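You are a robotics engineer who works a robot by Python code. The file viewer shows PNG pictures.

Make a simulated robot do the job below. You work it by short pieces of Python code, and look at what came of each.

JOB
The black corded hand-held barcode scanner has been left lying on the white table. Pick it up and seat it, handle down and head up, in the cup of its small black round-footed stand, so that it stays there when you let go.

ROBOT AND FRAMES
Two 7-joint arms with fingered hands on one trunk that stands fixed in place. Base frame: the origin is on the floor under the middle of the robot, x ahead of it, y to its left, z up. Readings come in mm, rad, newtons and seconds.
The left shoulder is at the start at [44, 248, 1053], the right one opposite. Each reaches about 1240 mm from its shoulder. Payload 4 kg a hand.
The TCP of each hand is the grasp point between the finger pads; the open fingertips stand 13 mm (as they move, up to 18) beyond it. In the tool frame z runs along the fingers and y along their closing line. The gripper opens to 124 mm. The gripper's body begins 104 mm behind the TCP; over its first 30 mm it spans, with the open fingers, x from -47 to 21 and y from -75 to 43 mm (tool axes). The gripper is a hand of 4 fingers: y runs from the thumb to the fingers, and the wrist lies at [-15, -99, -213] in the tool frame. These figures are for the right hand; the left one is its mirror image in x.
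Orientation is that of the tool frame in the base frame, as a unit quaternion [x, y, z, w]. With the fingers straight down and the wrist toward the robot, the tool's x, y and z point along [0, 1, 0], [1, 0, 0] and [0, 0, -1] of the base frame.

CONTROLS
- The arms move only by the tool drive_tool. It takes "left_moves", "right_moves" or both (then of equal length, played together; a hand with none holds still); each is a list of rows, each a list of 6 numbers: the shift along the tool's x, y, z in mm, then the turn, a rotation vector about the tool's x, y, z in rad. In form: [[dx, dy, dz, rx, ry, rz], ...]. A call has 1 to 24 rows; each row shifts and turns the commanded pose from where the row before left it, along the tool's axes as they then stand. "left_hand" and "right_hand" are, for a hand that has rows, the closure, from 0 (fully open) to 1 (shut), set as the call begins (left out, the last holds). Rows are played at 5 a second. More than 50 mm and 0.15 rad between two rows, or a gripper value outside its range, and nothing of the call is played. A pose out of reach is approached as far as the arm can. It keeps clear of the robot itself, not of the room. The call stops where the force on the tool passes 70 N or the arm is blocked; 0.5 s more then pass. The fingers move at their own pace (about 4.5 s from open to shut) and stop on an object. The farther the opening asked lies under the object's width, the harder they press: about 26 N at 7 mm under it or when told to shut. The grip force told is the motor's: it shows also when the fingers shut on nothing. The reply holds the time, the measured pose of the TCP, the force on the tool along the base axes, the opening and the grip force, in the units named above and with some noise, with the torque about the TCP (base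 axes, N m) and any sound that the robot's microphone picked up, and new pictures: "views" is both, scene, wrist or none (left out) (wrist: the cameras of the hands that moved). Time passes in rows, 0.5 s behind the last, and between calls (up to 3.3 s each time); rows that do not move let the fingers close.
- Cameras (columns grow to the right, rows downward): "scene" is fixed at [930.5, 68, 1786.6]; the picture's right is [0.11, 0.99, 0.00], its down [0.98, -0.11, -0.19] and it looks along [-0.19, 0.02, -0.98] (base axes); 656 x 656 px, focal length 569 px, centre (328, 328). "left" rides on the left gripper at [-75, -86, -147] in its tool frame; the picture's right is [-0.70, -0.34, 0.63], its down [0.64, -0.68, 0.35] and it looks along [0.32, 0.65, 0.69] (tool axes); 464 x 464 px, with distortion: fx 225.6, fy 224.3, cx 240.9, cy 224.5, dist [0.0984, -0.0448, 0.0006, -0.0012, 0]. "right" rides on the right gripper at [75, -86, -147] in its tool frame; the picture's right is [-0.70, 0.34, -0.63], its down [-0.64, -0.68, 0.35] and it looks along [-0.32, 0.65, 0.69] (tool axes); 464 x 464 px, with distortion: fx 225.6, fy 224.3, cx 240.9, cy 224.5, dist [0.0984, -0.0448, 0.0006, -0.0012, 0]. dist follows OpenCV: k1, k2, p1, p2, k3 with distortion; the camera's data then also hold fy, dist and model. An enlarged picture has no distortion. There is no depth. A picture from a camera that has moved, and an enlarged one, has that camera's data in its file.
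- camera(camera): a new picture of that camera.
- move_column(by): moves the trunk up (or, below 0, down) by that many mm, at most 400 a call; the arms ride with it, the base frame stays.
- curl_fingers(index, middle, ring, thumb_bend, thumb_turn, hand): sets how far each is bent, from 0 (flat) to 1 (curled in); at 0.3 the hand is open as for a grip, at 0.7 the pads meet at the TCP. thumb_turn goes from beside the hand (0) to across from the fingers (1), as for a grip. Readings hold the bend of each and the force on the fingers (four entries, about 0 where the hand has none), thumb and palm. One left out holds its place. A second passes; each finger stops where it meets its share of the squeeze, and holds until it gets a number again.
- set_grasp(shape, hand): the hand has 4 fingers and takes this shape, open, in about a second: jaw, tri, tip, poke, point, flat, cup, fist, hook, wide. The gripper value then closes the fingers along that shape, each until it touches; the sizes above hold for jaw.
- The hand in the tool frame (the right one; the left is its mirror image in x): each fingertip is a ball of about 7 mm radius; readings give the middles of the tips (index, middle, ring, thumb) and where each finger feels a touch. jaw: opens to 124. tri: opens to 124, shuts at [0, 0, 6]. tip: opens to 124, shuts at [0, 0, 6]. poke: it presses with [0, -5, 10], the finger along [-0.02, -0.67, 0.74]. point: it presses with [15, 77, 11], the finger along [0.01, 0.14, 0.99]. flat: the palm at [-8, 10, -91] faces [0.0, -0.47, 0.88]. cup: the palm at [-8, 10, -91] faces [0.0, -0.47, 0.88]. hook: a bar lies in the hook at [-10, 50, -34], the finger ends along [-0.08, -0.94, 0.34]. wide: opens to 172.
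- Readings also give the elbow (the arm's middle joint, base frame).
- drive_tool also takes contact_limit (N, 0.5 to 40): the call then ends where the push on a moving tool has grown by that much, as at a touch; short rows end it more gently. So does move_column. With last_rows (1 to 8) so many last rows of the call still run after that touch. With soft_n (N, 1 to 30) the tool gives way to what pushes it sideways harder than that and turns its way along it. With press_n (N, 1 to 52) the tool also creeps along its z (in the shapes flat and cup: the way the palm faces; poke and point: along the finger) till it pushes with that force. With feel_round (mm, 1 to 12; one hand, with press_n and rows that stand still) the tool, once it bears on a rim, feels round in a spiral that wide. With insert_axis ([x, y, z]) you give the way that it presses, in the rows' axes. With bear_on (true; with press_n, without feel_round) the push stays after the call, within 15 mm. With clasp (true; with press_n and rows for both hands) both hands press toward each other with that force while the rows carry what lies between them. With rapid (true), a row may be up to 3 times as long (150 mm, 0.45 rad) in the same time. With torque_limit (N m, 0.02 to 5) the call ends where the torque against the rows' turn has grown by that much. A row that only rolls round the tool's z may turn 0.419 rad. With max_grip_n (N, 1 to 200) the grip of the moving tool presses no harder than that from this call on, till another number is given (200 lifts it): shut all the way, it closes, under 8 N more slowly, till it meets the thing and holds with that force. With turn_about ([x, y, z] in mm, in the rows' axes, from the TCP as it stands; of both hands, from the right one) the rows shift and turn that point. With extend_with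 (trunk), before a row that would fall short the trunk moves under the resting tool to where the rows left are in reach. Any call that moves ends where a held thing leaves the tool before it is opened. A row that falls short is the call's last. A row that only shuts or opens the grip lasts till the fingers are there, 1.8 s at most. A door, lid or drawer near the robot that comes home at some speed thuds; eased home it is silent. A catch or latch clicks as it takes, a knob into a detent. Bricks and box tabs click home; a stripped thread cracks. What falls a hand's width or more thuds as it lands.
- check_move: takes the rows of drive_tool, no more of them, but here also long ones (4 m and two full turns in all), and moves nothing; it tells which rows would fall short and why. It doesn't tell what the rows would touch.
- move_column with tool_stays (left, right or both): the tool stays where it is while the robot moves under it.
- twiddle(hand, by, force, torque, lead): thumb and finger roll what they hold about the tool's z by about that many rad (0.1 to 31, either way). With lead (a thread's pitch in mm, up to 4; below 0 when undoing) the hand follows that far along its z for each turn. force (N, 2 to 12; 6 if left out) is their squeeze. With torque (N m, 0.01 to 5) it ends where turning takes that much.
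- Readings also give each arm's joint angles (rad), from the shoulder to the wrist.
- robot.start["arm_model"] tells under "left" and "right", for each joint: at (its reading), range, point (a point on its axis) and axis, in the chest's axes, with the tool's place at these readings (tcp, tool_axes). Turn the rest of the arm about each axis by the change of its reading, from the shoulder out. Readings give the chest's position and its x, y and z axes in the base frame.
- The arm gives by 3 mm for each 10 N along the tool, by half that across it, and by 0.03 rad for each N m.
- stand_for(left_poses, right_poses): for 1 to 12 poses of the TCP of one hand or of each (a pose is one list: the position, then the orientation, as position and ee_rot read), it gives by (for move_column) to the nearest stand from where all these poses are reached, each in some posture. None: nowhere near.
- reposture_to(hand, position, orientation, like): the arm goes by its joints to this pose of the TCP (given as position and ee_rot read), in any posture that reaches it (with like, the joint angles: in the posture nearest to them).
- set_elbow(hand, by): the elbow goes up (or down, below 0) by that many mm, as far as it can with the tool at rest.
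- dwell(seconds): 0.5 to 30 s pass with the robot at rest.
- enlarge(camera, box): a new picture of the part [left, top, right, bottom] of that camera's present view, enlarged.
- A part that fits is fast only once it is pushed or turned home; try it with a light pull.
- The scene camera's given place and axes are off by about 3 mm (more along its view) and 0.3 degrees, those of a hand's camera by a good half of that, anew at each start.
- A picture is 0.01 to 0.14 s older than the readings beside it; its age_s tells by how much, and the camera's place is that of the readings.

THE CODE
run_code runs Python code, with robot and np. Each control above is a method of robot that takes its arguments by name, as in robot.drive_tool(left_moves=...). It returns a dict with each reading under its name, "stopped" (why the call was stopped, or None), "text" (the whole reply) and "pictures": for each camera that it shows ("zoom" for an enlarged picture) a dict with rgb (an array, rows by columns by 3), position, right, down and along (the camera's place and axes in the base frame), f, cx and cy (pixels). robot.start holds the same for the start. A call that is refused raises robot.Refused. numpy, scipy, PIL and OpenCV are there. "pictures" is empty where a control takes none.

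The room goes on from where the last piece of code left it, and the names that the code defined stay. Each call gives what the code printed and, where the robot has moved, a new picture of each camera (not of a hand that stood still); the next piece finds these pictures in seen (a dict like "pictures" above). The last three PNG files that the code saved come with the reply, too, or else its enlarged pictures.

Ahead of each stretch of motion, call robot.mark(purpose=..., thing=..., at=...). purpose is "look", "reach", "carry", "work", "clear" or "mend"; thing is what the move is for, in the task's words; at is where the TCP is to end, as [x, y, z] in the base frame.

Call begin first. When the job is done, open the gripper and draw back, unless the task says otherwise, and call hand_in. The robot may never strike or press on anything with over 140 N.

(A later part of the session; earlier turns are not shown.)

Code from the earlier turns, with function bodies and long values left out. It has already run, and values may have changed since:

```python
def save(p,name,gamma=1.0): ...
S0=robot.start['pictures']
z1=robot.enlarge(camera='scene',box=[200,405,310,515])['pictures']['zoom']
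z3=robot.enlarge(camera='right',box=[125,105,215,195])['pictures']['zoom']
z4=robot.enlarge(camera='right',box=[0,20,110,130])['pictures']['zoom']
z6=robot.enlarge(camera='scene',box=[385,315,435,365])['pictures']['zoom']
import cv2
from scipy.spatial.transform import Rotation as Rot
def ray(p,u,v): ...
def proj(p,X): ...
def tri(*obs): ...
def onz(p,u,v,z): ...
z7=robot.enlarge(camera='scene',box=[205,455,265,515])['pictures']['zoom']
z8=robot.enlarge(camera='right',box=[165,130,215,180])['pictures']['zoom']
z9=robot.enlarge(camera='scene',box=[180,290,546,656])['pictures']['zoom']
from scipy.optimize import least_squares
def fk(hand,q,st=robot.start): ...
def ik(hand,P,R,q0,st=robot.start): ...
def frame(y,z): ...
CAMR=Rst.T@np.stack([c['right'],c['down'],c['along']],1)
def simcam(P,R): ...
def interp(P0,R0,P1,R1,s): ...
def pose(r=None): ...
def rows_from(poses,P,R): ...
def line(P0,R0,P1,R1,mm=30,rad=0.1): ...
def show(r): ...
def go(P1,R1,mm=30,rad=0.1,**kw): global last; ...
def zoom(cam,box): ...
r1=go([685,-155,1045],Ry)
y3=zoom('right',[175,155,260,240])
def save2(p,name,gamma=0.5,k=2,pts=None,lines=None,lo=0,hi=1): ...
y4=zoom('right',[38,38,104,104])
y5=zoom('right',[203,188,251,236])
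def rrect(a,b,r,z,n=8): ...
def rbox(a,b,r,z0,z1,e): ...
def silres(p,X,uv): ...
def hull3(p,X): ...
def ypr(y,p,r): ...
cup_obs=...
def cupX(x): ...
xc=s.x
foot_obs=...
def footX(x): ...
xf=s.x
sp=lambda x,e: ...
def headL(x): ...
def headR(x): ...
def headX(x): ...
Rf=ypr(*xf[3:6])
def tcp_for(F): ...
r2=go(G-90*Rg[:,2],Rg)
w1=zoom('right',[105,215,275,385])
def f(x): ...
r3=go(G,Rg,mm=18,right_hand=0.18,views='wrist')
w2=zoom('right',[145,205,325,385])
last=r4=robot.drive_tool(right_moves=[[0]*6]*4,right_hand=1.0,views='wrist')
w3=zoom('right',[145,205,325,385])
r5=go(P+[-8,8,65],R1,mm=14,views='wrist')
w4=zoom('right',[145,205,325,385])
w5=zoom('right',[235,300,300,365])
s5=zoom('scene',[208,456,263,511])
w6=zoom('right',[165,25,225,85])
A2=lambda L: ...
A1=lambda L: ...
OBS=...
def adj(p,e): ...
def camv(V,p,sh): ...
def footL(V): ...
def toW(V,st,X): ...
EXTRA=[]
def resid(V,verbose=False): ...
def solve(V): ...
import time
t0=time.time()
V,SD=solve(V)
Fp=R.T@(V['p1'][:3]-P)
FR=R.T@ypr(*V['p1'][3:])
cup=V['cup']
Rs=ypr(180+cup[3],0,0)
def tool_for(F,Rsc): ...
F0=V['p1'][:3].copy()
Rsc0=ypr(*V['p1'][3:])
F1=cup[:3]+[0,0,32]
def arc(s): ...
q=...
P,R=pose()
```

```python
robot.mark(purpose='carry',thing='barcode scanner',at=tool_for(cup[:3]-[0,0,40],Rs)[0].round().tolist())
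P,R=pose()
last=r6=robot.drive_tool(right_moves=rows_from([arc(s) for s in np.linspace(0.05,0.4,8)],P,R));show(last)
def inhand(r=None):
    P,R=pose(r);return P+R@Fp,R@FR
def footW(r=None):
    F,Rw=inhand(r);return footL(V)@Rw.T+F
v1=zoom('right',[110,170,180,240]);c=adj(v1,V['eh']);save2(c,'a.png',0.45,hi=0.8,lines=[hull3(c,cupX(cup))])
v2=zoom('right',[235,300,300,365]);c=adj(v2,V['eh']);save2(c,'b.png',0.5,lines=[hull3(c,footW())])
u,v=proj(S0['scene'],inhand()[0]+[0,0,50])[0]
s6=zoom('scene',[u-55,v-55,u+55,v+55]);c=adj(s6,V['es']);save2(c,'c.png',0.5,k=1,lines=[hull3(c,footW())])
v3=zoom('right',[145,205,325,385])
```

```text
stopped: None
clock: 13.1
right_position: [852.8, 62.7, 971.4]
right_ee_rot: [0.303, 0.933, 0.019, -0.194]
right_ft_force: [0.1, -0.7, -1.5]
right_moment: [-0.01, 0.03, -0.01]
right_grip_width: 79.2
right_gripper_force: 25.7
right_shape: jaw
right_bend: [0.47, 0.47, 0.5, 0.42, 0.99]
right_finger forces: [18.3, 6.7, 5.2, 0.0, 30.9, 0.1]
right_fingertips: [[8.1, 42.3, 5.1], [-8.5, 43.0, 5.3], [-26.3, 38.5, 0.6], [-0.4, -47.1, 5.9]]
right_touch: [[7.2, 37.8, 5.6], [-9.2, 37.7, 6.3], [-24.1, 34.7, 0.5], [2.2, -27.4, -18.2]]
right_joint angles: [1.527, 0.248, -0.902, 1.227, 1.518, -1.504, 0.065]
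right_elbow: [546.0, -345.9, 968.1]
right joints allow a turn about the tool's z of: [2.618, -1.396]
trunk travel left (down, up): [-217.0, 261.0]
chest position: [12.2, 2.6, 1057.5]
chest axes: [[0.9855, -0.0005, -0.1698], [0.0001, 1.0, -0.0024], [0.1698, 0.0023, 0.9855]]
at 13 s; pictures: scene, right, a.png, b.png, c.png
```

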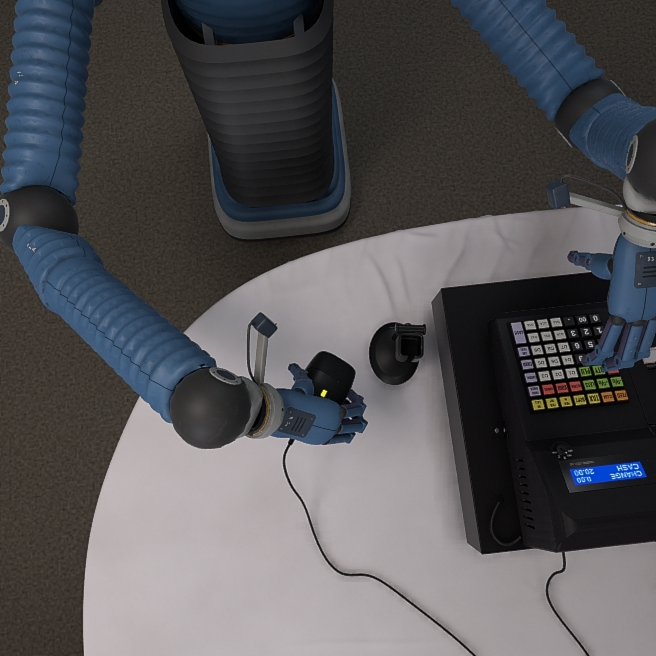

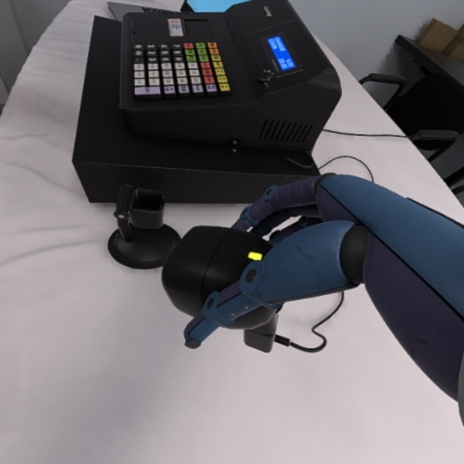

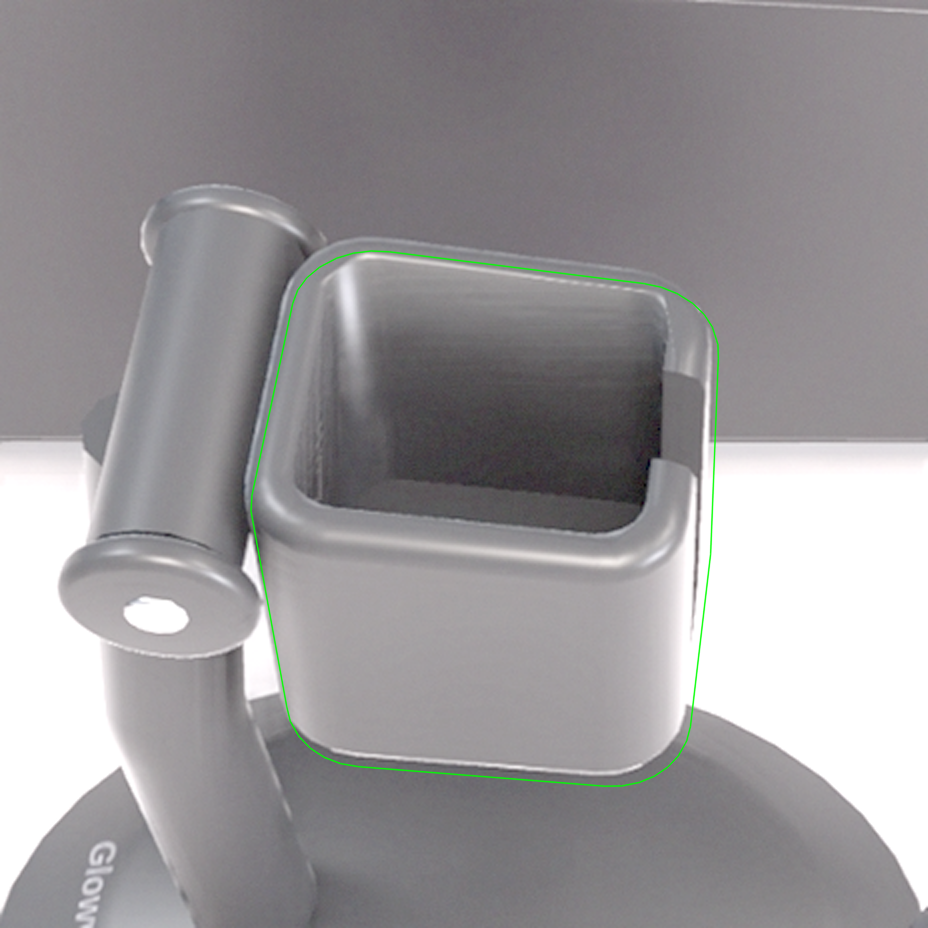

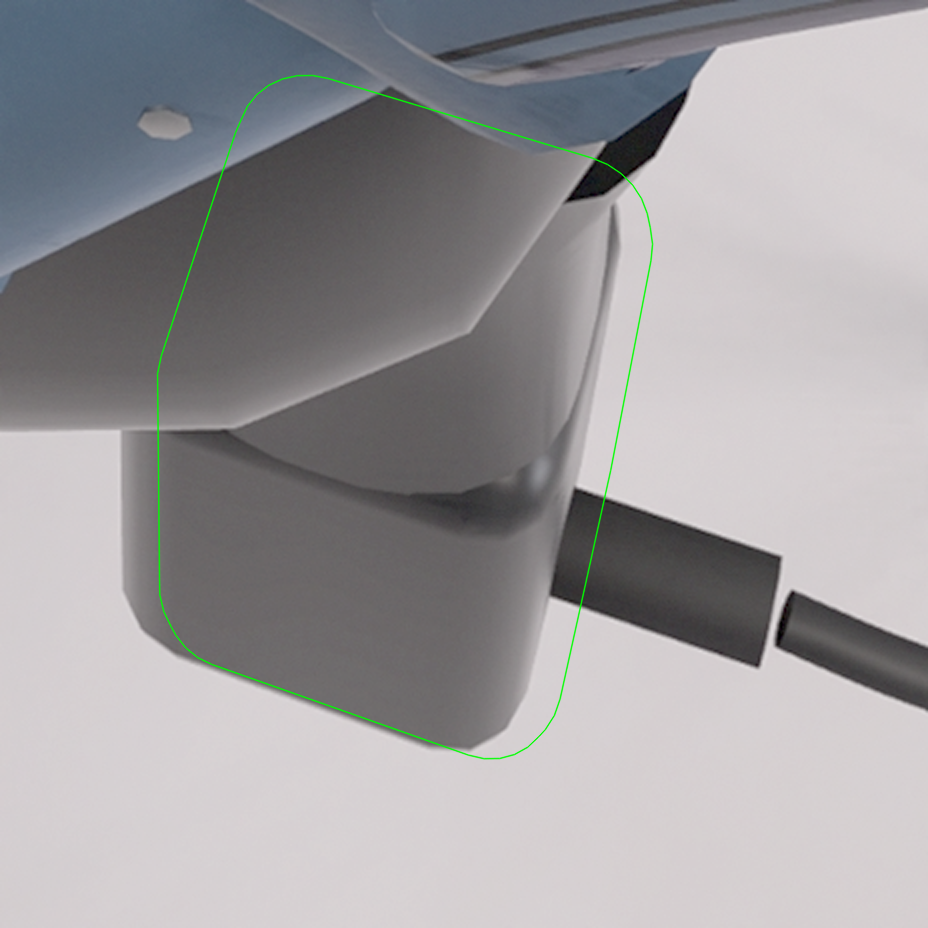

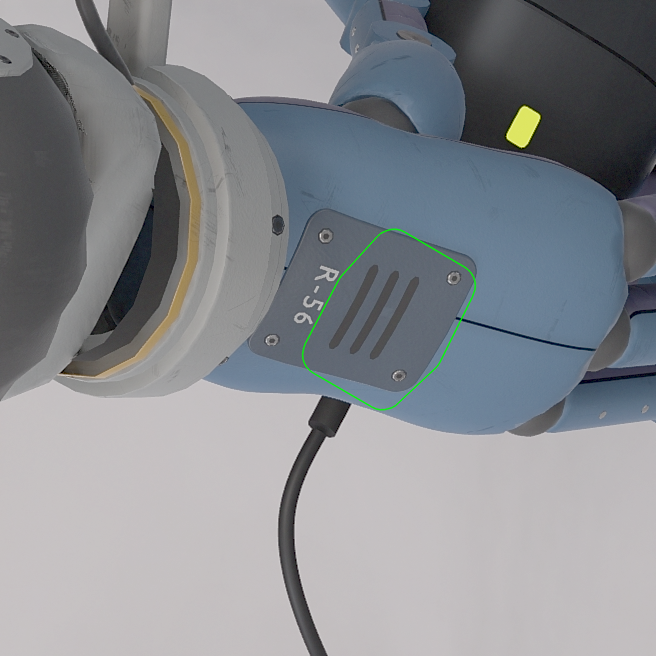

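```python
def ledc(p):
    a=p['rgb'].astype(int);m=((a[...,1]-a[...,2])>70)&(a[...,1]>130)
    n,l,st,ce=cv2.connectedComponentsWithStats(m.astype(np.uint8));i=1+np.argmax(st[1:,4]);return ce[i]+0.5
print(ledc(w4)*2,ledc(v3)*2,ledc(s6),ledc(w1)*2)
OBS+=[(v1,5,None,'screw',A2([156,614])),(v1,5,None,'cup',A2([(245,490),(262,390),(285,290),(320,248),(370,237),(500,253),(640,271),(690,292),(712,340),(699,480),(690,650),(683,725),(660,760),(620,774),(480,763),(335,752),(295,730),(275,670),(255,560)])),
(v2,5,2,'rel',A2([770,612])),(v3,5,2,'led',ledc(v3)),(s6,'s',2,'led',ledc(s6)),(s6,'s',2,'rel',A1([321,428])),
(v2,5,2,'foot',A2([(121,440),(123,585),(141,631),(180,657),(305,702),(430,747),(470,749),(506,728),(526,688),(549,595),(575,480),(598,360),(620,245)]))]
V['n5']=np.zeros(6);F,Rw=inhand();V['p2']=np.r_[F,Rot.from_matrix(Rw).as_euler('ZYX',degrees=True)]
V,SD=solve(V);resid(V,True);print()
for k in V: print(k,V[k],SD[k].round(1))
P,R=pose(r6);Fp=R.T@(V['p2'][:3]-P);FR=R.T@ypr(*V['p2'][3:]);print(Fp,FR,R.T@(v1['position']-P))
cup=V['cup'];c=camv(V,v1,5)
for uv in [(360,258),(655,298),(310,400),(470,522),(662,372),(651,458),(300,480)]: print(ypr(cup[3],0,0).T@(onz(c,uv[0]/2,uv[1]/2,cup[2]-1.5)-cup[:3]))
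o,d=ray(c,250,245);n=ypr(cup[3],0,0)[:,1];print('floor',o+d*((cup[:3]+16*n-o)@n)/(d@n))
```

```text
[566.879 280.514] [567.174 274.498] [523.462 127.037] [473.77  396.418]
s 0 foot 0.14; 0 0 foot 0.16; 1 0 foot 0.11; s 0 led 0.09; 0 0 led 0.11; 1 0 led 0.08; 2 0 led 0.11; 3 0 led 0.21; s 0 dot 0.08; 0 0 dot 0.05; 1 0 dot 0.04; 2 0 dot 0.07; s 0 rel 0.15; 0 0 rel 0.23; 1 0 rel 0.1; 3 0 rel 0.19; 3 0 foot 0.21; 4 1 led 0.07; 4 1 rel 0.14; s 1 rel 0.1; 4 1 foot 0.07; s 1 foot 0.15; s None cup 0.26; 1 None cup 0.27; s None screw 0.22; 1 None screw 0.07; s None drawer 0.07; 0 None drawer 0.35; 4 None drawer 0.39; 5 None screw 0.24; 5 None cup 0.22; 5 2 rel 0.13; 5 2 led 0.09; s 2 led 0.14; s 2 rel 0.06; 5 2 foot 0.08; 
es [-1.355 -1.637 -4.55   0.167 -0.245  0.13 ] [2.2 2.3 2.5 0.1 0.1 0.2]
eh [-0.813  0.711 -2.555  0.    -0.124 -0.023] [1.3 1.4 1.3 0.1 0.1 0.1]
dims [15.771 14.636  5.688 45.109] [0.1 0.1 0.3 0.6]
cup [791.9   216.188 860.585  -7.922  -0.024  -0.025  21.915  20.972   8.43   44.234] [1.4 1.5 2.  0.6 0.4 0.3 0.2 0.2 0.6 0.6]
screw [760.031 195.439 850.998] [1.3 1.5 2. ]
drawer [1127.873  279.567  762.666] [2.1 2.1 2.4]
led [  7.488   8.442 141.377] [0.8 0.9 0.6]
dot [-15.164   8.186 111.68 ] [0.7 0.8 0.5]
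rel [-32.03   -0.065  11.648] [0.2 0.2 0.4]
p0 [ 987.834 -133.592  764.145  114.312   59.6      4.841] [1.5 1.7 1.7 0.9 0.4 0.9]
p1 [ 985.439 -116.287  806.831  122.012   48.179   11.007] [1.4 1.7 1.9 0.6 0.4 0.7]
n0 [-0.398 -0.364 -0.123  0.06  -0.058  0.001] [0.6 0.6 0.6 0.1 0.1 0.1]
n1 [ 0.288  0.248  0.014 -0.048  0.042  0.018] [0.6 0.6 0.6 0.1 0.1 0.1]
n2 [-0.145  0.209 -0.069 -0.021 -0.013  0.006] [0.5 0.5 0.7 0.1 0.1 0.1]
n3 [-0.029 -0.525  0.187  0.029 -0.014 -0.006] [0.6 0.5 0.7 0.1 0.1 0.1]
n4 [ 0.116  0.173 -0.356  0.013 -0.005 -0.019] [0.6 0.5 0.6 0.1 0.1 0.1]
n5 [ 0.03   0.38   0.147 -0.033  0.004 -0.008] [0.6 0.6 0.6 0.1 0.1 0.1]
p2 [906.582  14.908 875.195 147.796  22.508  11.547] [1.3 1.4 2.  0.5 0.4 0.5]
[-102.447   -0.292   62.741] [[ 0.711  0.064  0.7  ]
 [-0.015 -0.994  0.106]
 [ 0.703 -0.086 -0.706]] [  75.596  -85.652 -147.767]
[-15.003  17.952  -1.5  ]
[15.62 17.37 -1.5 ]
[-17.167  -1.625  -1.5  ]
[  0.261 -15.011  -1.5  ]
[17.322  7.264 -1.5  ]
[17.293 -4.407 -1.5  ]
[-16.626 -11.885  -1.5  ]
floor [792.443 232.266 819.644]
at 13 s; pictures: none, as the robot has not moved
```

```python
Rs=ypr(180+cup[3],0,0)
F0,Rsc0=inhand();F1=cup[:3]+[0,0,20];Fm=F0*0.25+F1*0.75+[0,0,35]
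def arc(s): return tool_for((1-s)**2*F0+2*s*(1-s)*Fm+s*s*F1,interp(F0,Rsc0,F1,Rs,min(1,s/0.8))[1])
P,R=pose()
last=r7=robot.drive_tool(right_moves=rows_from([arc(s) for s in np.linspace(0,1,14)[1:]],P,R));show(last)
def look():
    a=zoom('right',[222,298,302,378]);c=adj(a,V['eh']);rim=rrect(17.2,16.3,4,-1)@Rs.T+cup[:3]
    save2(c,'a.png',0.45,hi=0.85);save2(c,'b.png',0.45,hi=0.85,lines=[hull3(c,footW()),hull3(c,cupX(cup)),np.vstack([rim,rim[:1]])])
    b=zoom('right',[145,205,325,385])
    u,v=proj(S0['scene'],inhand()[0]+[0,0,50])[0]
    s=zoom('scene',[u-55,v-55,u+55,v+55]);c=adj(s,V['es']);save2(c,'c.png',0.5,k=1,lines=[hull3(c,footW()),hull3(c,cupX(cup))])
    return a,b,s
u1,u2,s7=look()
```

```text
stopped: None
clock: 16.2
right_position: [760.8, 211.7, 996.1]
right_ee_rot: [0.052, 0.922, 0.077, -0.375]
right_ft_force: [0.0, -0.1, -1.2]
right_moment: [-0.03, 0.0, -0.01]
right_grip_width: 79.5
right_gripper_force: 26.1
right_shape: jaw
right_bend: [0.47, 0.47, 0.5, 0.42, 1.0]
right_finger forces: [17.1, 6.8, 6.5, 0.0, 29.6, 0.0]
right_fingertips: [[7.3, 41.7, 6.2], [-10.0, 42.1, 5.6], [-25.2, 38.6, 1.0], [-0.4, -44.7, 6.9]]
right_touch: [[6.9, 37.7, 4.1], [-10.1, 38.9, 5.0], [-23.8, 35.5, 1.4], [2.2, -27.6, -18.4]]
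right_joint angles: [1.489, -0.014, -0.819, 1.005, 1.904, -1.621, -0.148]
right_elbow: [552.3, -214.6, 952.4]
right joints allow a turn about the tool's z of: [2.443, -0.873]
trunk travel left (down, up): [-217.0, 261.0]
chest position: [11.3, 3.7, 1057.4]
chest axes: [[0.9854, -0.0006, -0.1701], [0.0, 1.0, -0.0033], [0.1701, 0.0033, 0.9854]]
at 16 s; pictures: scene, right, a.png, b.png, c.png
```

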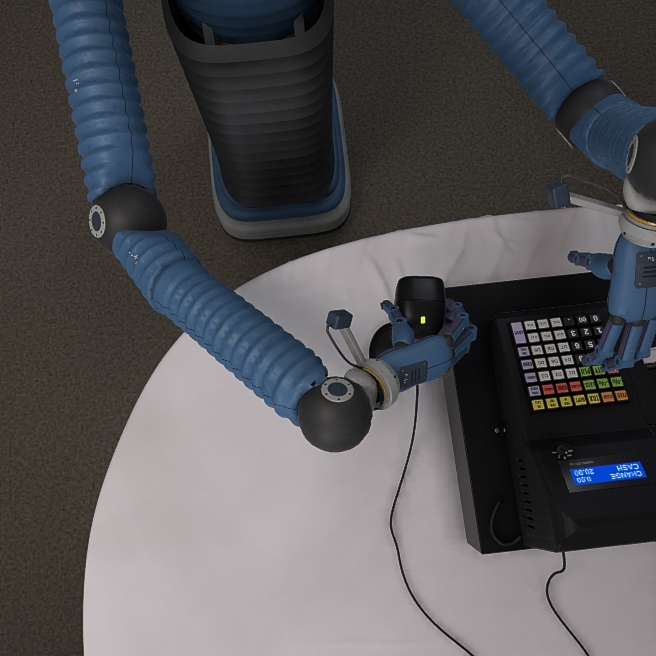

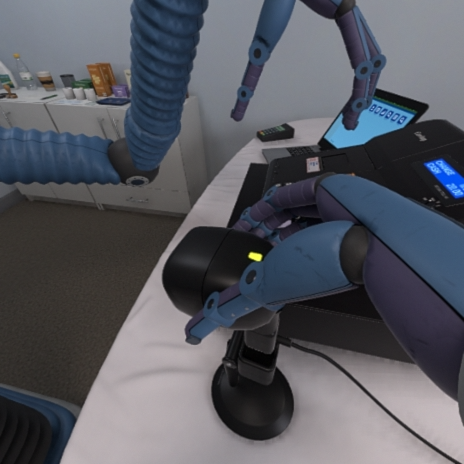

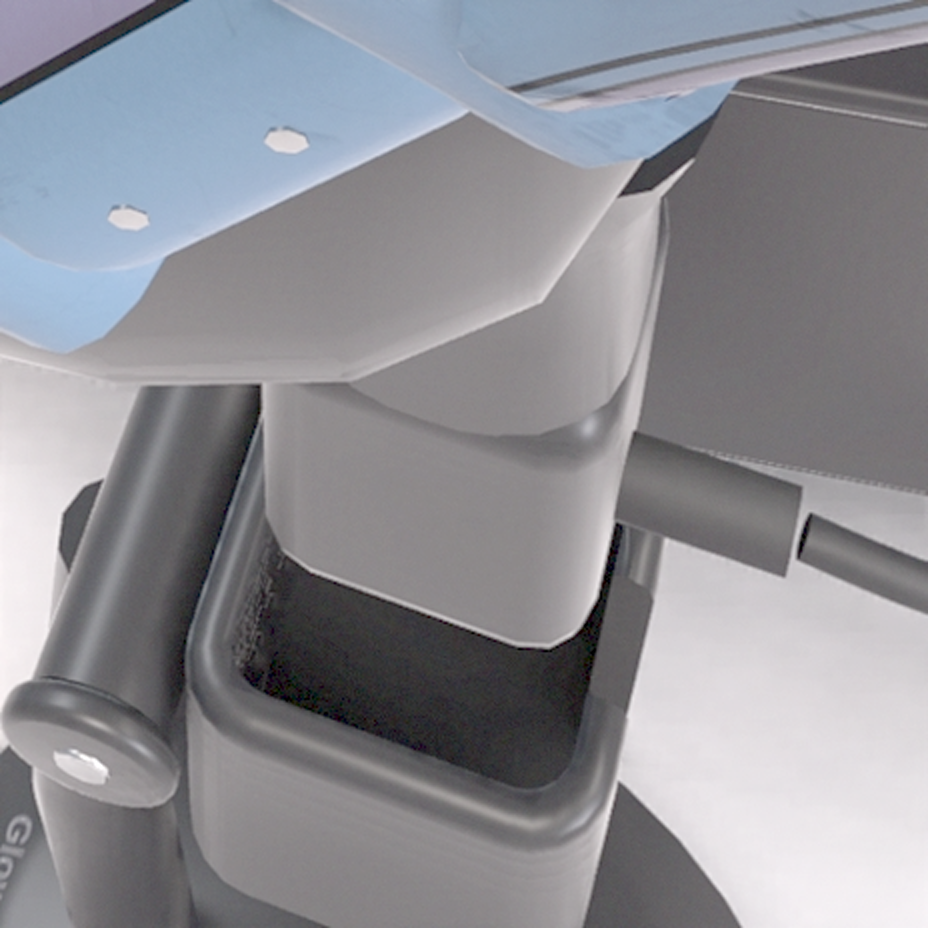

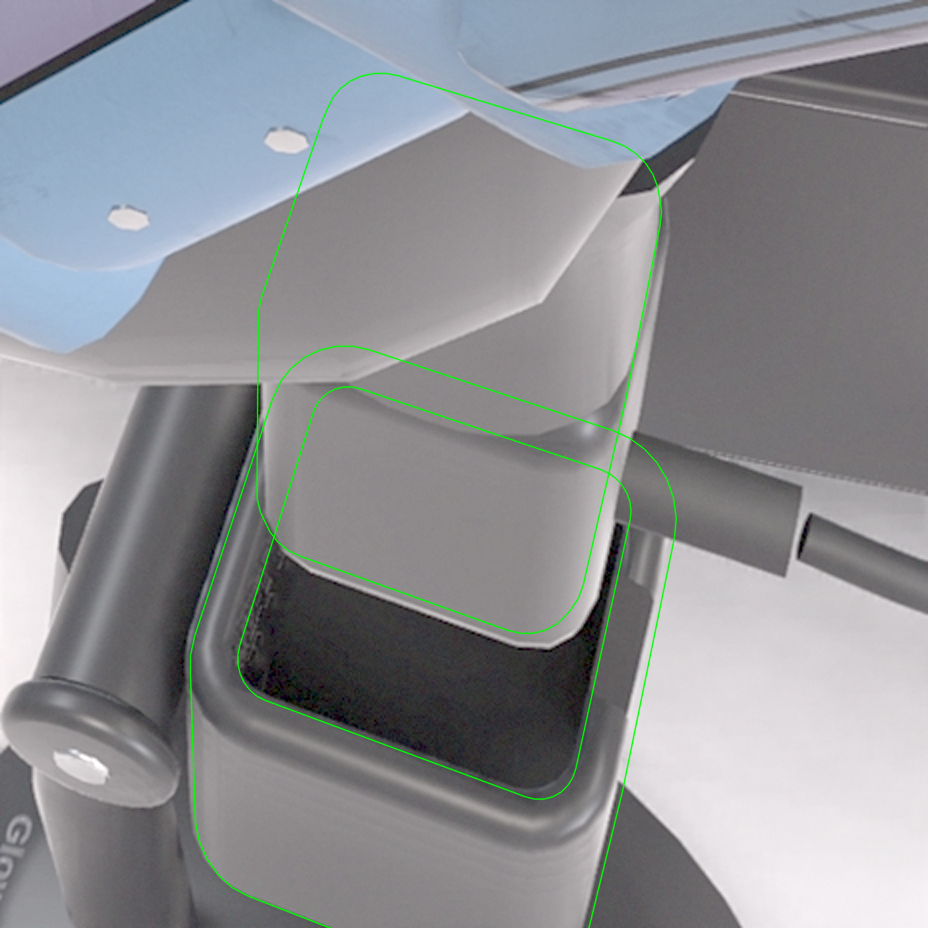

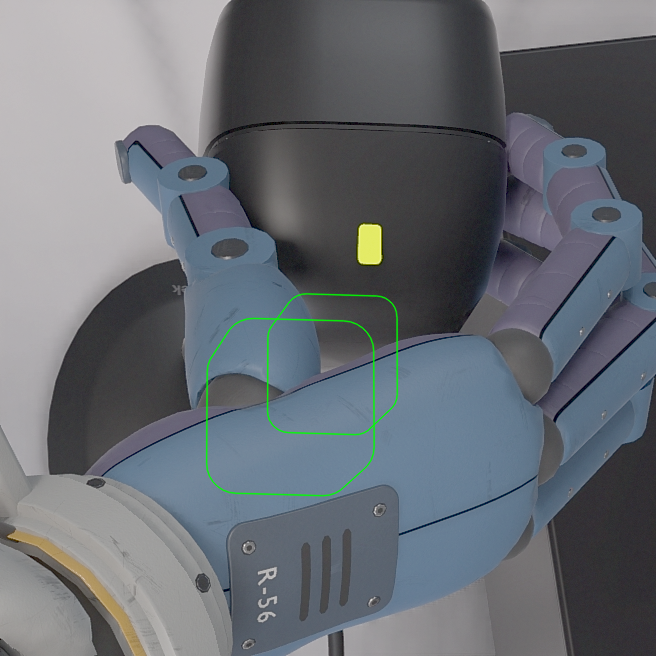

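```python
OBS+=[(u1,6,None,'screw',A2([81,766])),(u1,6,None,'cup',A2([(255,440),(220,550),(188,650),(188,750),(192,835),(215,875),(250,897),(320,924),(586,915),(605,845),(618,780),(653,600),(662,550)])),
(u1,6,3,'rel',A2([794,532])),(u2,6,3,'led',ledc(u2)),(s7,'s',3,'led',ledc(s7)),
(u1,6,3,'foot',A2([(262,395),(266,510),(282,550),(313,572),(415,609),(515,646),(550,648),(578,630),(596,597),(615,520),(634,425),(652,330),(669,235)]))]
V['n6']=np.zeros(6);F,Rw=inhand();V['p3']=np.r_[F,Rot.from_matrix(Rw).as_euler('ZYX',degrees=True)]
V,SD=solve(V);resid(V,True);print()
for k in ('es','eh','cup','p3','n5','n6'): print(k,V[k],SD[k].round(1))
P,R=pose(r7);Fp=R.T@(V['p3'][:3]-P);FR=R.T@ypr(*V['p3'][3:]);print(Fp,FR,R.T@(u1['position']-P))
cup=V['cup'];print(V['p3'][:3]-cup[:3])
```

```text
s 0 foot 0.14; 0 0 foot 0.17; 1 0 foot 0.13; s 0 led 0.06; 0 0 led 0.12; 1 0 led 0.08; 2 0 led 0.12; 3 0 led 0.19; s 0 dot 0.06; 0 0 dot 0.03; 1 0 dot 0.04; 2 0 dot 0.07; s 0 rel 0.14; 0 0 rel 0.24; 1 0 rel 0.09; 3 0 rel 0.21; 3 0 foot 0.22; 4 1 led 0.08; 4 1 rel 0.12; s 1 rel 0.11; 4 1 foot 0.05; s 1 foot 0.15; s None cup 0.28; 1 None cup 0.27; s None screw 0.28; 1 None screw 0.09; s None drawer 0.07; 0 None drawer 0.33; 4 None drawer 0.39; 5 None screw 0.19; 5 None cup 0.21; 5 2 rel 0.09; 5 2 led 0.08; s 2 led 0.14; s 2 rel 0.06; 5 2 foot 0.07; 6 None screw 0.17; 6 None cup 0.17; 6 3 rel 0.13; 6 3 led 0.13; s 3 led 0.09; 6 3 foot 0.11; 
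es [-1.568 -1.389 -4.575  0.192 -0.25   0.11 ] [2.1 2.1 2.3 0.1 0.1 0.1]
eh [-0.713  0.751 -2.799 -0.013 -0.125 -0.027] [1.2 1.4 0.8 0.1 0.1 0.1]
cup [791.71  215.91  860.874  -7.759  -0.018  -0.029  21.851  20.936   8.276  44.27 ] [1.2 1.3 1.8 0.5 0.4 0.3 0.1 0.2 0.5 0.6]
p3 [792.502 217.608 879.599 171.916   0.748   0.232] [1.2 1.2 2.  0.5 0.3 0.5]
n5 [-0.073  0.386  0.064 -0.031 -0.008 -0.004] [0.5 0.5 0.6 0.1 0.1 0.1]
n6 [ 0.133 -0.027  0.033 -0.011  0.011 -0.011] [0.6 0.6 0.7 0.1 0.1 0.1]
[-103.93    -1.327   61.719] [[ 0.702  0.065  0.709]
 [-0.015 -0.994  0.107]
 [ 0.712 -0.086 -0.697]] [  75.553  -86.693 -146.809]
[ 0.792  1.698 18.725]
at 16 s; pictures: none, as the robot has not moved
```

```python
Rs=ypr(180+cup[3],0,0)
robot.mark(purpose='carry',thing='barcode scanner',at=tool_for(cup[:3]-[0,0,41],Rs)[0].round().tolist())
P,R=pose()
last=r8=robot.drive_tool(right_moves=rows_from([tool_for(cup[:3]+[0,0,dz],Rs) for dz in (14,9,5,2,-1,-4,-7,-10,-13)],P,R),contact_limit=3);show(last)
print(inhand()[0]-cup[:3])
u3,u4,s8=look()
```

```text
stopped: None
clock: 18.7
right_position: [761.7, 208.3, 966.0]
right_ee_rot: [0.05, 0.92, 0.078, -0.382]
right_ft_force: [-0.1, -0.2, -1.6]
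right_moment: [0.0, 0.01, 0.0]
right_grip_width: 79.2
right_gripper_force: 26.0
right_shape: jaw
right_bend: [0.47, 0.47, 0.5, 0.43, 1.0]
right_finger forces: [16.7, 7.2, 6.2, 0.0, 29.9, 0.0]
right_fingertips: [[7.3, 41.7, 6.2], [-8.9, 43.6, 4.7], [-25.2, 38.6, 1.0], [-1.1, -47.7, 5.7]]
right_touch: [[7.0, 38.2, 4.4], [-9.8, 37.1, 5.3], [-22.6, 35.7, 1.6], [1.8, -28.7, -17.3]]
right_joint angles: [1.449, -0.01, -0.819, 1.005, 1.895, -1.62, -0.173]
right_elbow: [546.7, -216.0, 929.6]
right joints allow a turn about the tool's z of: [2.443, -0.873]
trunk travel left (down, up): [-217.0, 261.0]
chest position: [11.0, 3.7, 1057.5]
chest axes: [[0.9855, -0.0006, -0.1698], [0.0, 1.0, -0.0033], [0.1698, 0.0032, 0.9855]]
[  0.036  -1.074 -11.78 ]
at 19 s; pictures: scene, right, a.png, b.png, c.png
```

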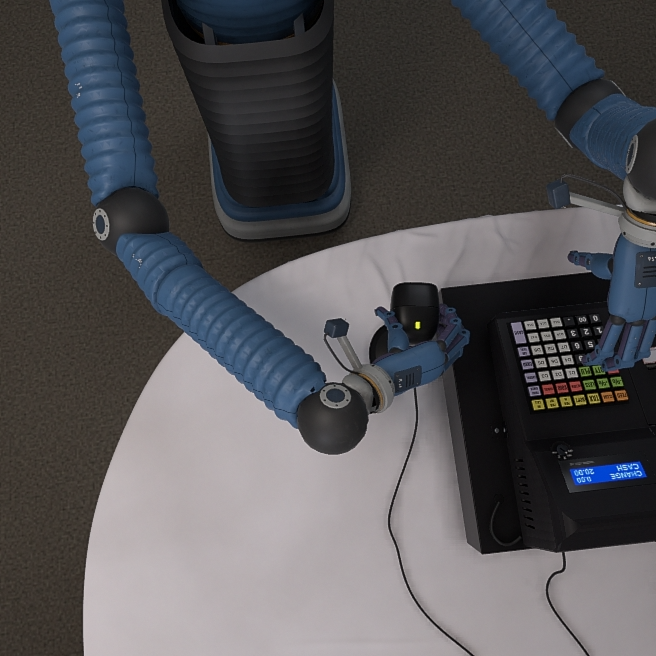

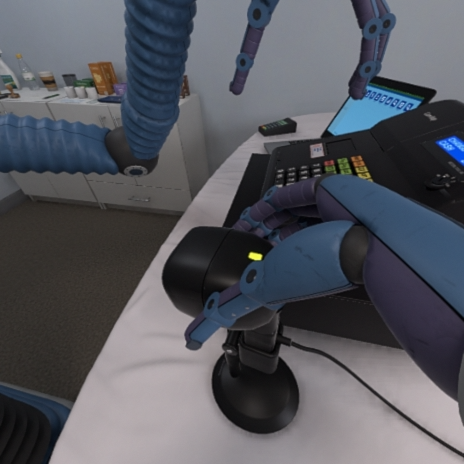

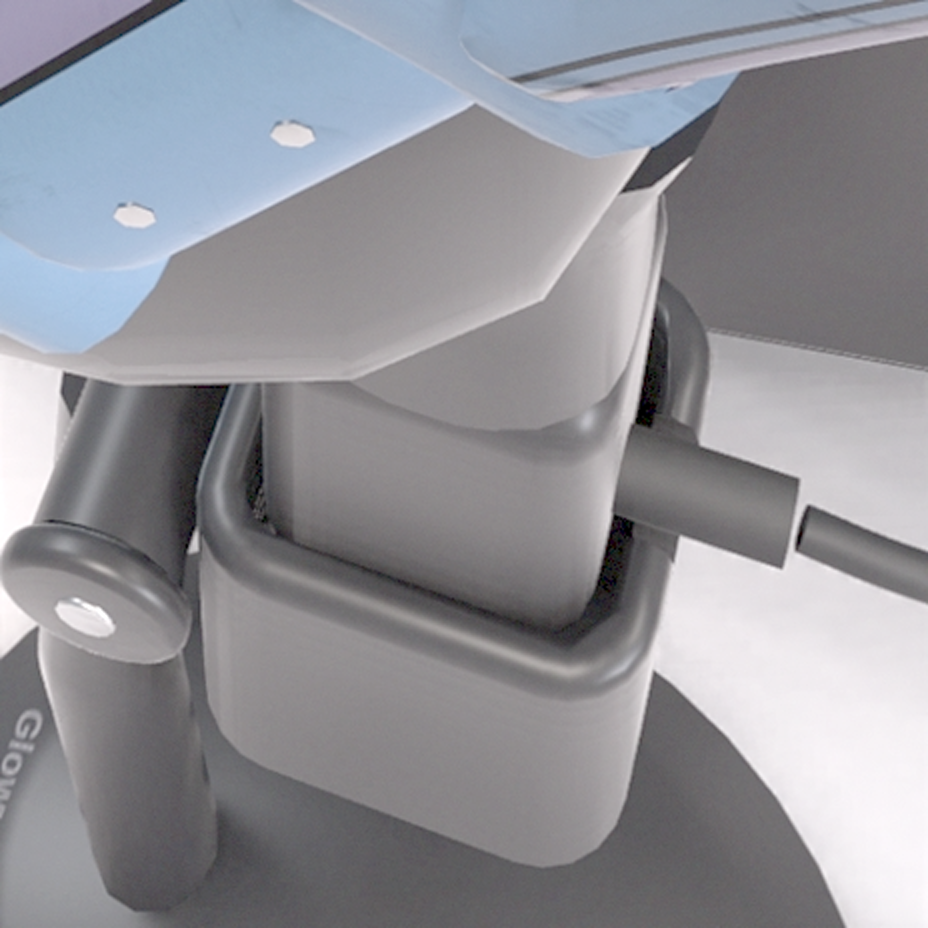

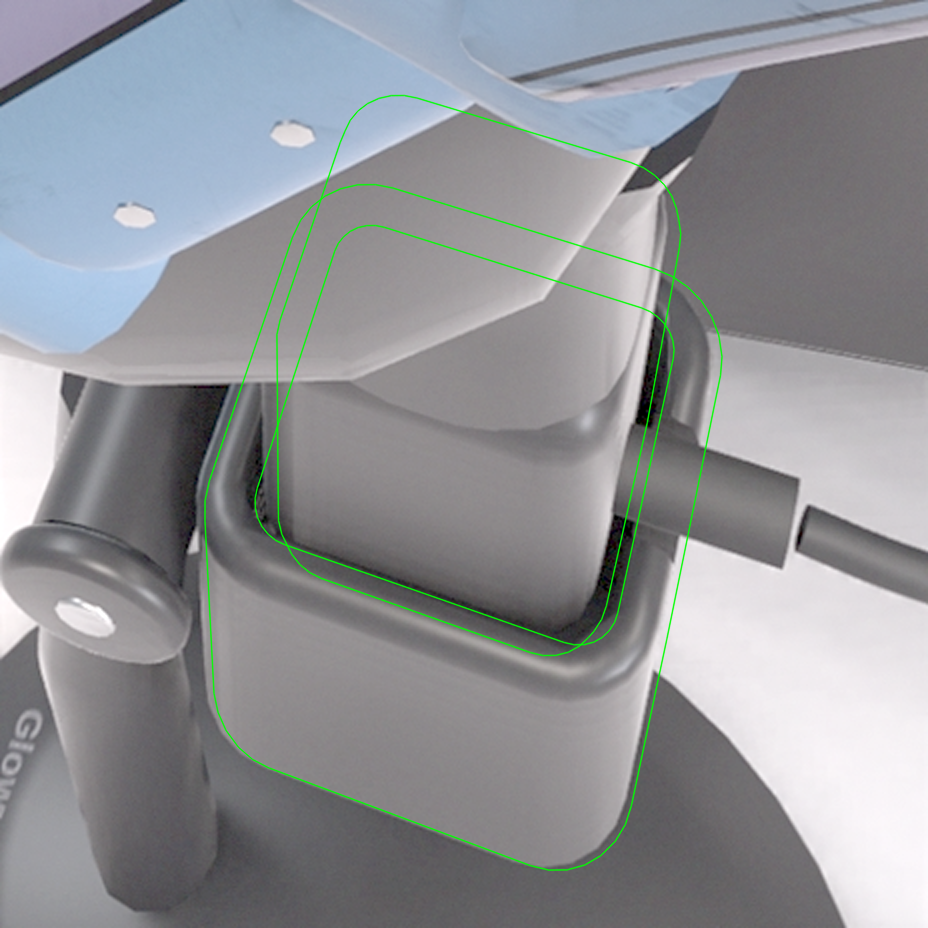

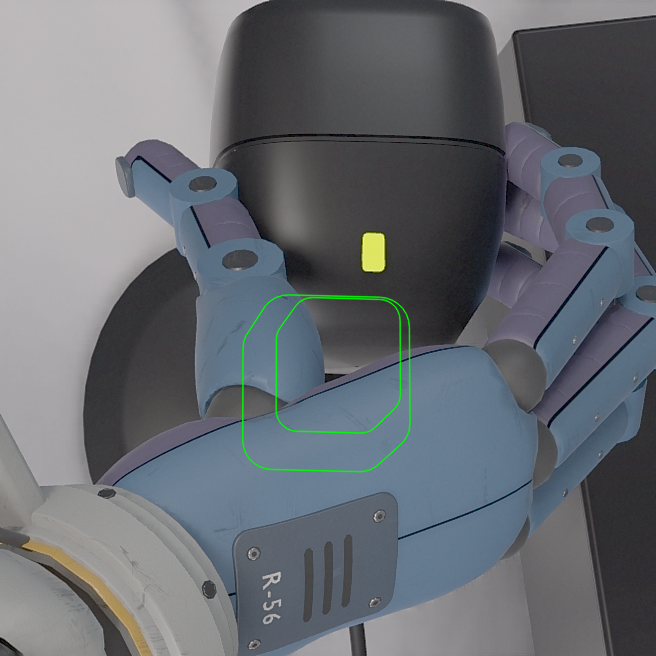

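```python
P,R=pose()
last=r9=robot.drive_tool(right_moves=rows_from([(P-[0,0,d],R) for d in (4,8,12,16,20,23,25.5,27.5,29,30.5,32,33.5,35)],P,R),contact_limit=3);show(last)
print(inhand()[0]-cup[:3])
u5,u6,s9=look()
```

```text
stopped: stopped in row 12 (right hand): the force on the tool changed by as much as was asked; the commanded pose now lies on the row's line, as far along as the tool got
clock: 21.6
right_position: [761.5, 208.0, 935.8]
right_ee_rot: [0.05, 0.919, 0.077, -0.382]
right_ft_force: [0.5, -0.2, 1.8]
right_moment: [-0.01, -0.03, 0.03]
right_grip_width: 79.2
right_gripper_force: 26.0
right_shape: jaw
right_bend: [0.47, 0.47, 0.5, 0.42, 0.99]
right_finger forces: [17.0, 7.0, 5.9, 0.0, 29.8, 0.0]
right_fingertips: [[8.0, 41.6, 6.4], [-11.0, 42.8, 5.3], [-25.2, 38.6, 1.0], [1.2, -47.3, 5.9]]
right_touch: [[8.1, 37.5, 4.7], [-10.4, 37.9, 5.2], [-23.0, 34.6, 0.9], [3.2, -28.7, -17.7]]
right_joint angles: [1.415, -0.007, -0.824, 1.009, 1.876, -1.611, -0.199]
right_elbow: [544.3, -212.7, 914.5]
right joints allow a turn about the tool's z of: [2.443, -0.873]
trunk travel left (down, up): [-217.0, 261.0]
chest position: [10.8, 3.6, 1057.4]
chest axes: [[0.9855, -0.0006, -0.1697], [0.0, 1.0, -0.0033], [0.1697, 0.0032, 0.9855]]
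stopped in row 12 (right hand): the force on the tool changed by as much as was asked; the commanded pose now lies on the row's line, as far along as the tool got
[ -0.27   -1.551 -42.016]
at 22 s; pictures: scene, right, a.png, b.png, c.png
```

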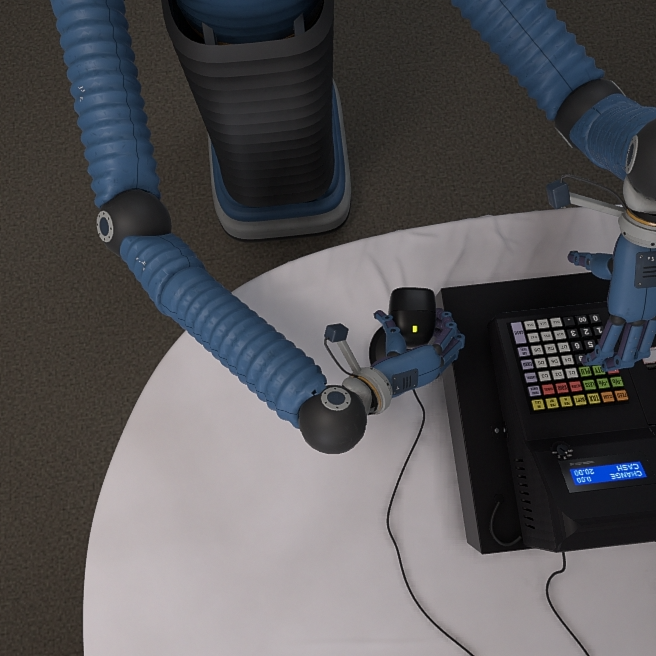

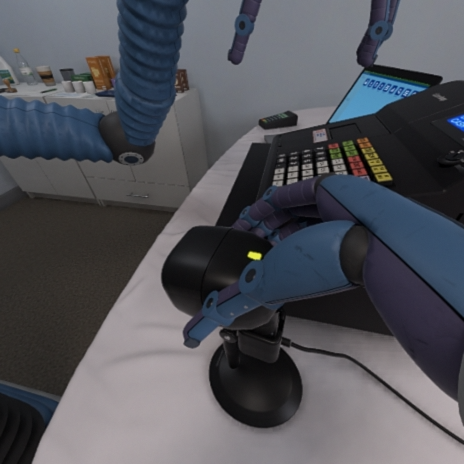

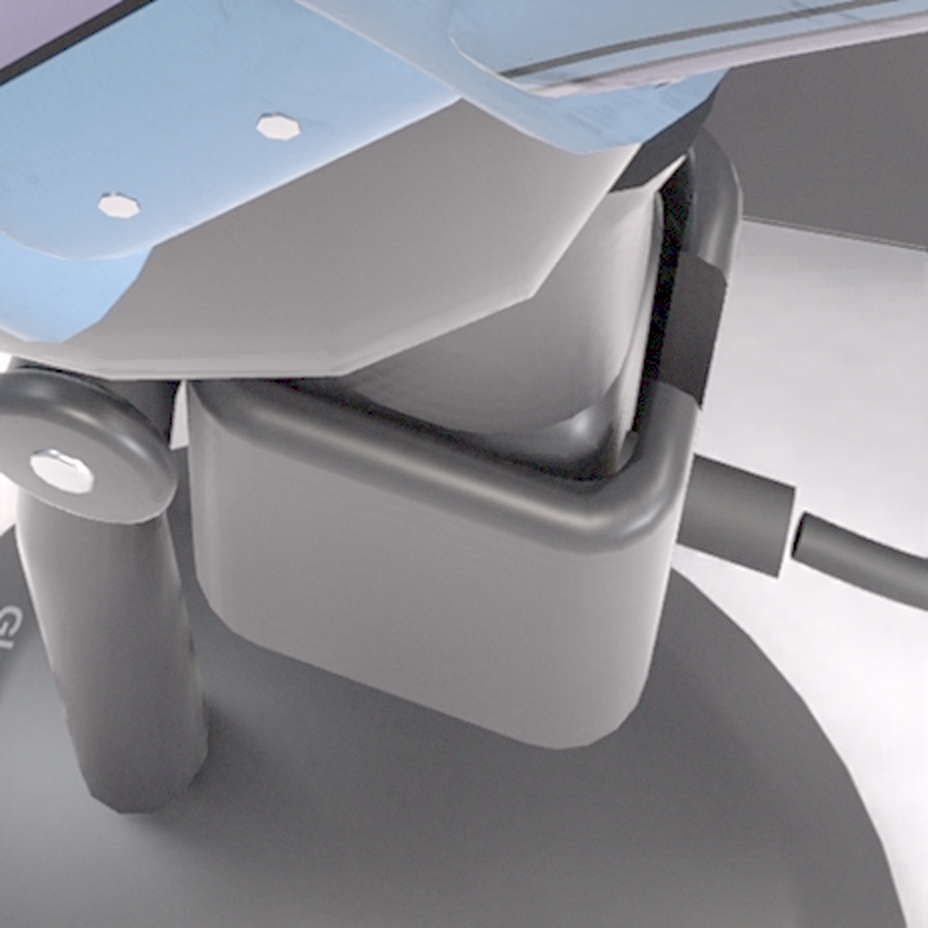

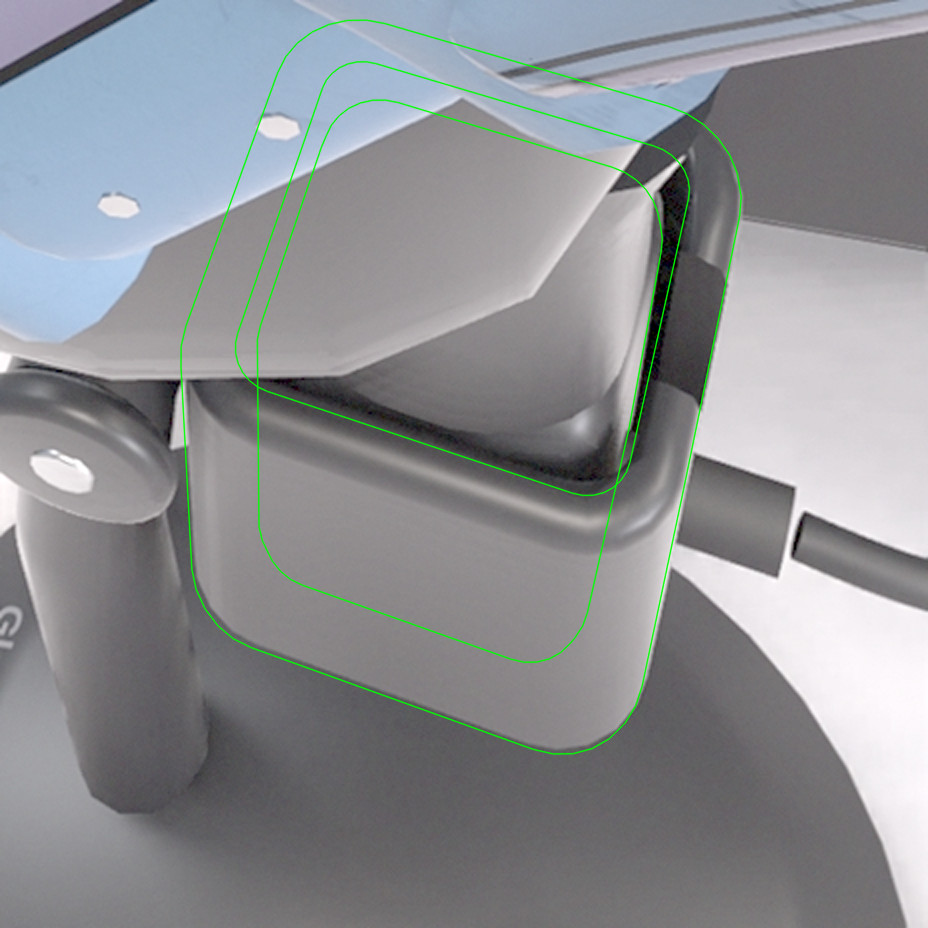

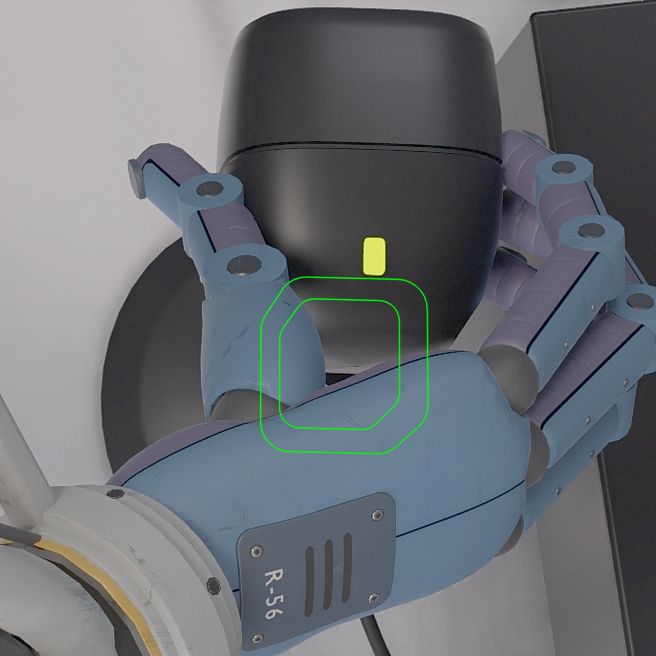

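```python
P,R=pose();Pend=P+R@np.array([10,-25,-135])
robot.mark(purpose='clear',thing='barcode scanner',at=Pend.round().tolist())
last=r10=robot.drive_tool(right_moves=[[0]*6],right_hand=0.0);show(last)
u7,u8,s10=look();save2(u8,'b.png',0.5)
P,R=pose();print(robot.check_move(right_moves=[[0,-4,-70],[10,-21,-65]])['text'])
```

```text
stopped: None
clock: 23.3
right_position: [761.7, 208.0, 935.8]
right_ee_rot: [0.05, 0.919, 0.077, -0.382]
right_ft_force: [-0.3, 0.2, 0.3]
right_mean force: [-0.07, -0.01, 0.23]
right_moment: [0.02, 0.04, 0.0]
right_grip_width: 123.4
right_gripper_force: 0.1
right_shape: jaw
right_bend: [0.3, 0.3, 0.3, 0.25, 0.98]
right_finger forces: [0.0, 0.1, 0.0, 0.0, 0.0, 0.0]
right_fingertips: [[8.3, 69.2, 4.9], [-8.9, 69.5, 5.5], [-24.7, 70.1, -0.1], [-0.4, -68.5, 1.8]]
right_joint angles: [1.415, -0.009, -0.824, 1.007, 1.876, -1.611, -0.199]
right_elbow: [544.3, -212.7, 914.5]
right joints allow a turn about the tool's z of: [2.443, -0.873]
trunk travel left (down, up): [-217.0, 261.0]
chest position: [10.9, 3.6, 1057.5]
chest axes: [[0.9855, -0.0005, -0.1697], [0.0, 1.0, -0.0032], [0.1697, 0.0032, 0.9855]]
Traceback (most recent call last):
  File "code26", line 5, in <module>
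    P,R=pose();print(robot.check_move(right_moves=[[0,-4,-70],[10,-21,-65]])['text'])
                     ~~~~~~~~~~~~~~~~^^^^^^^^^^^^^^^^^^^^^^^^^^^^^^^^^^^^^^^
Refused: a row must be a list of 6 entries
at 23 s; pictures: scene, right, a.png, c.png, b.png
```

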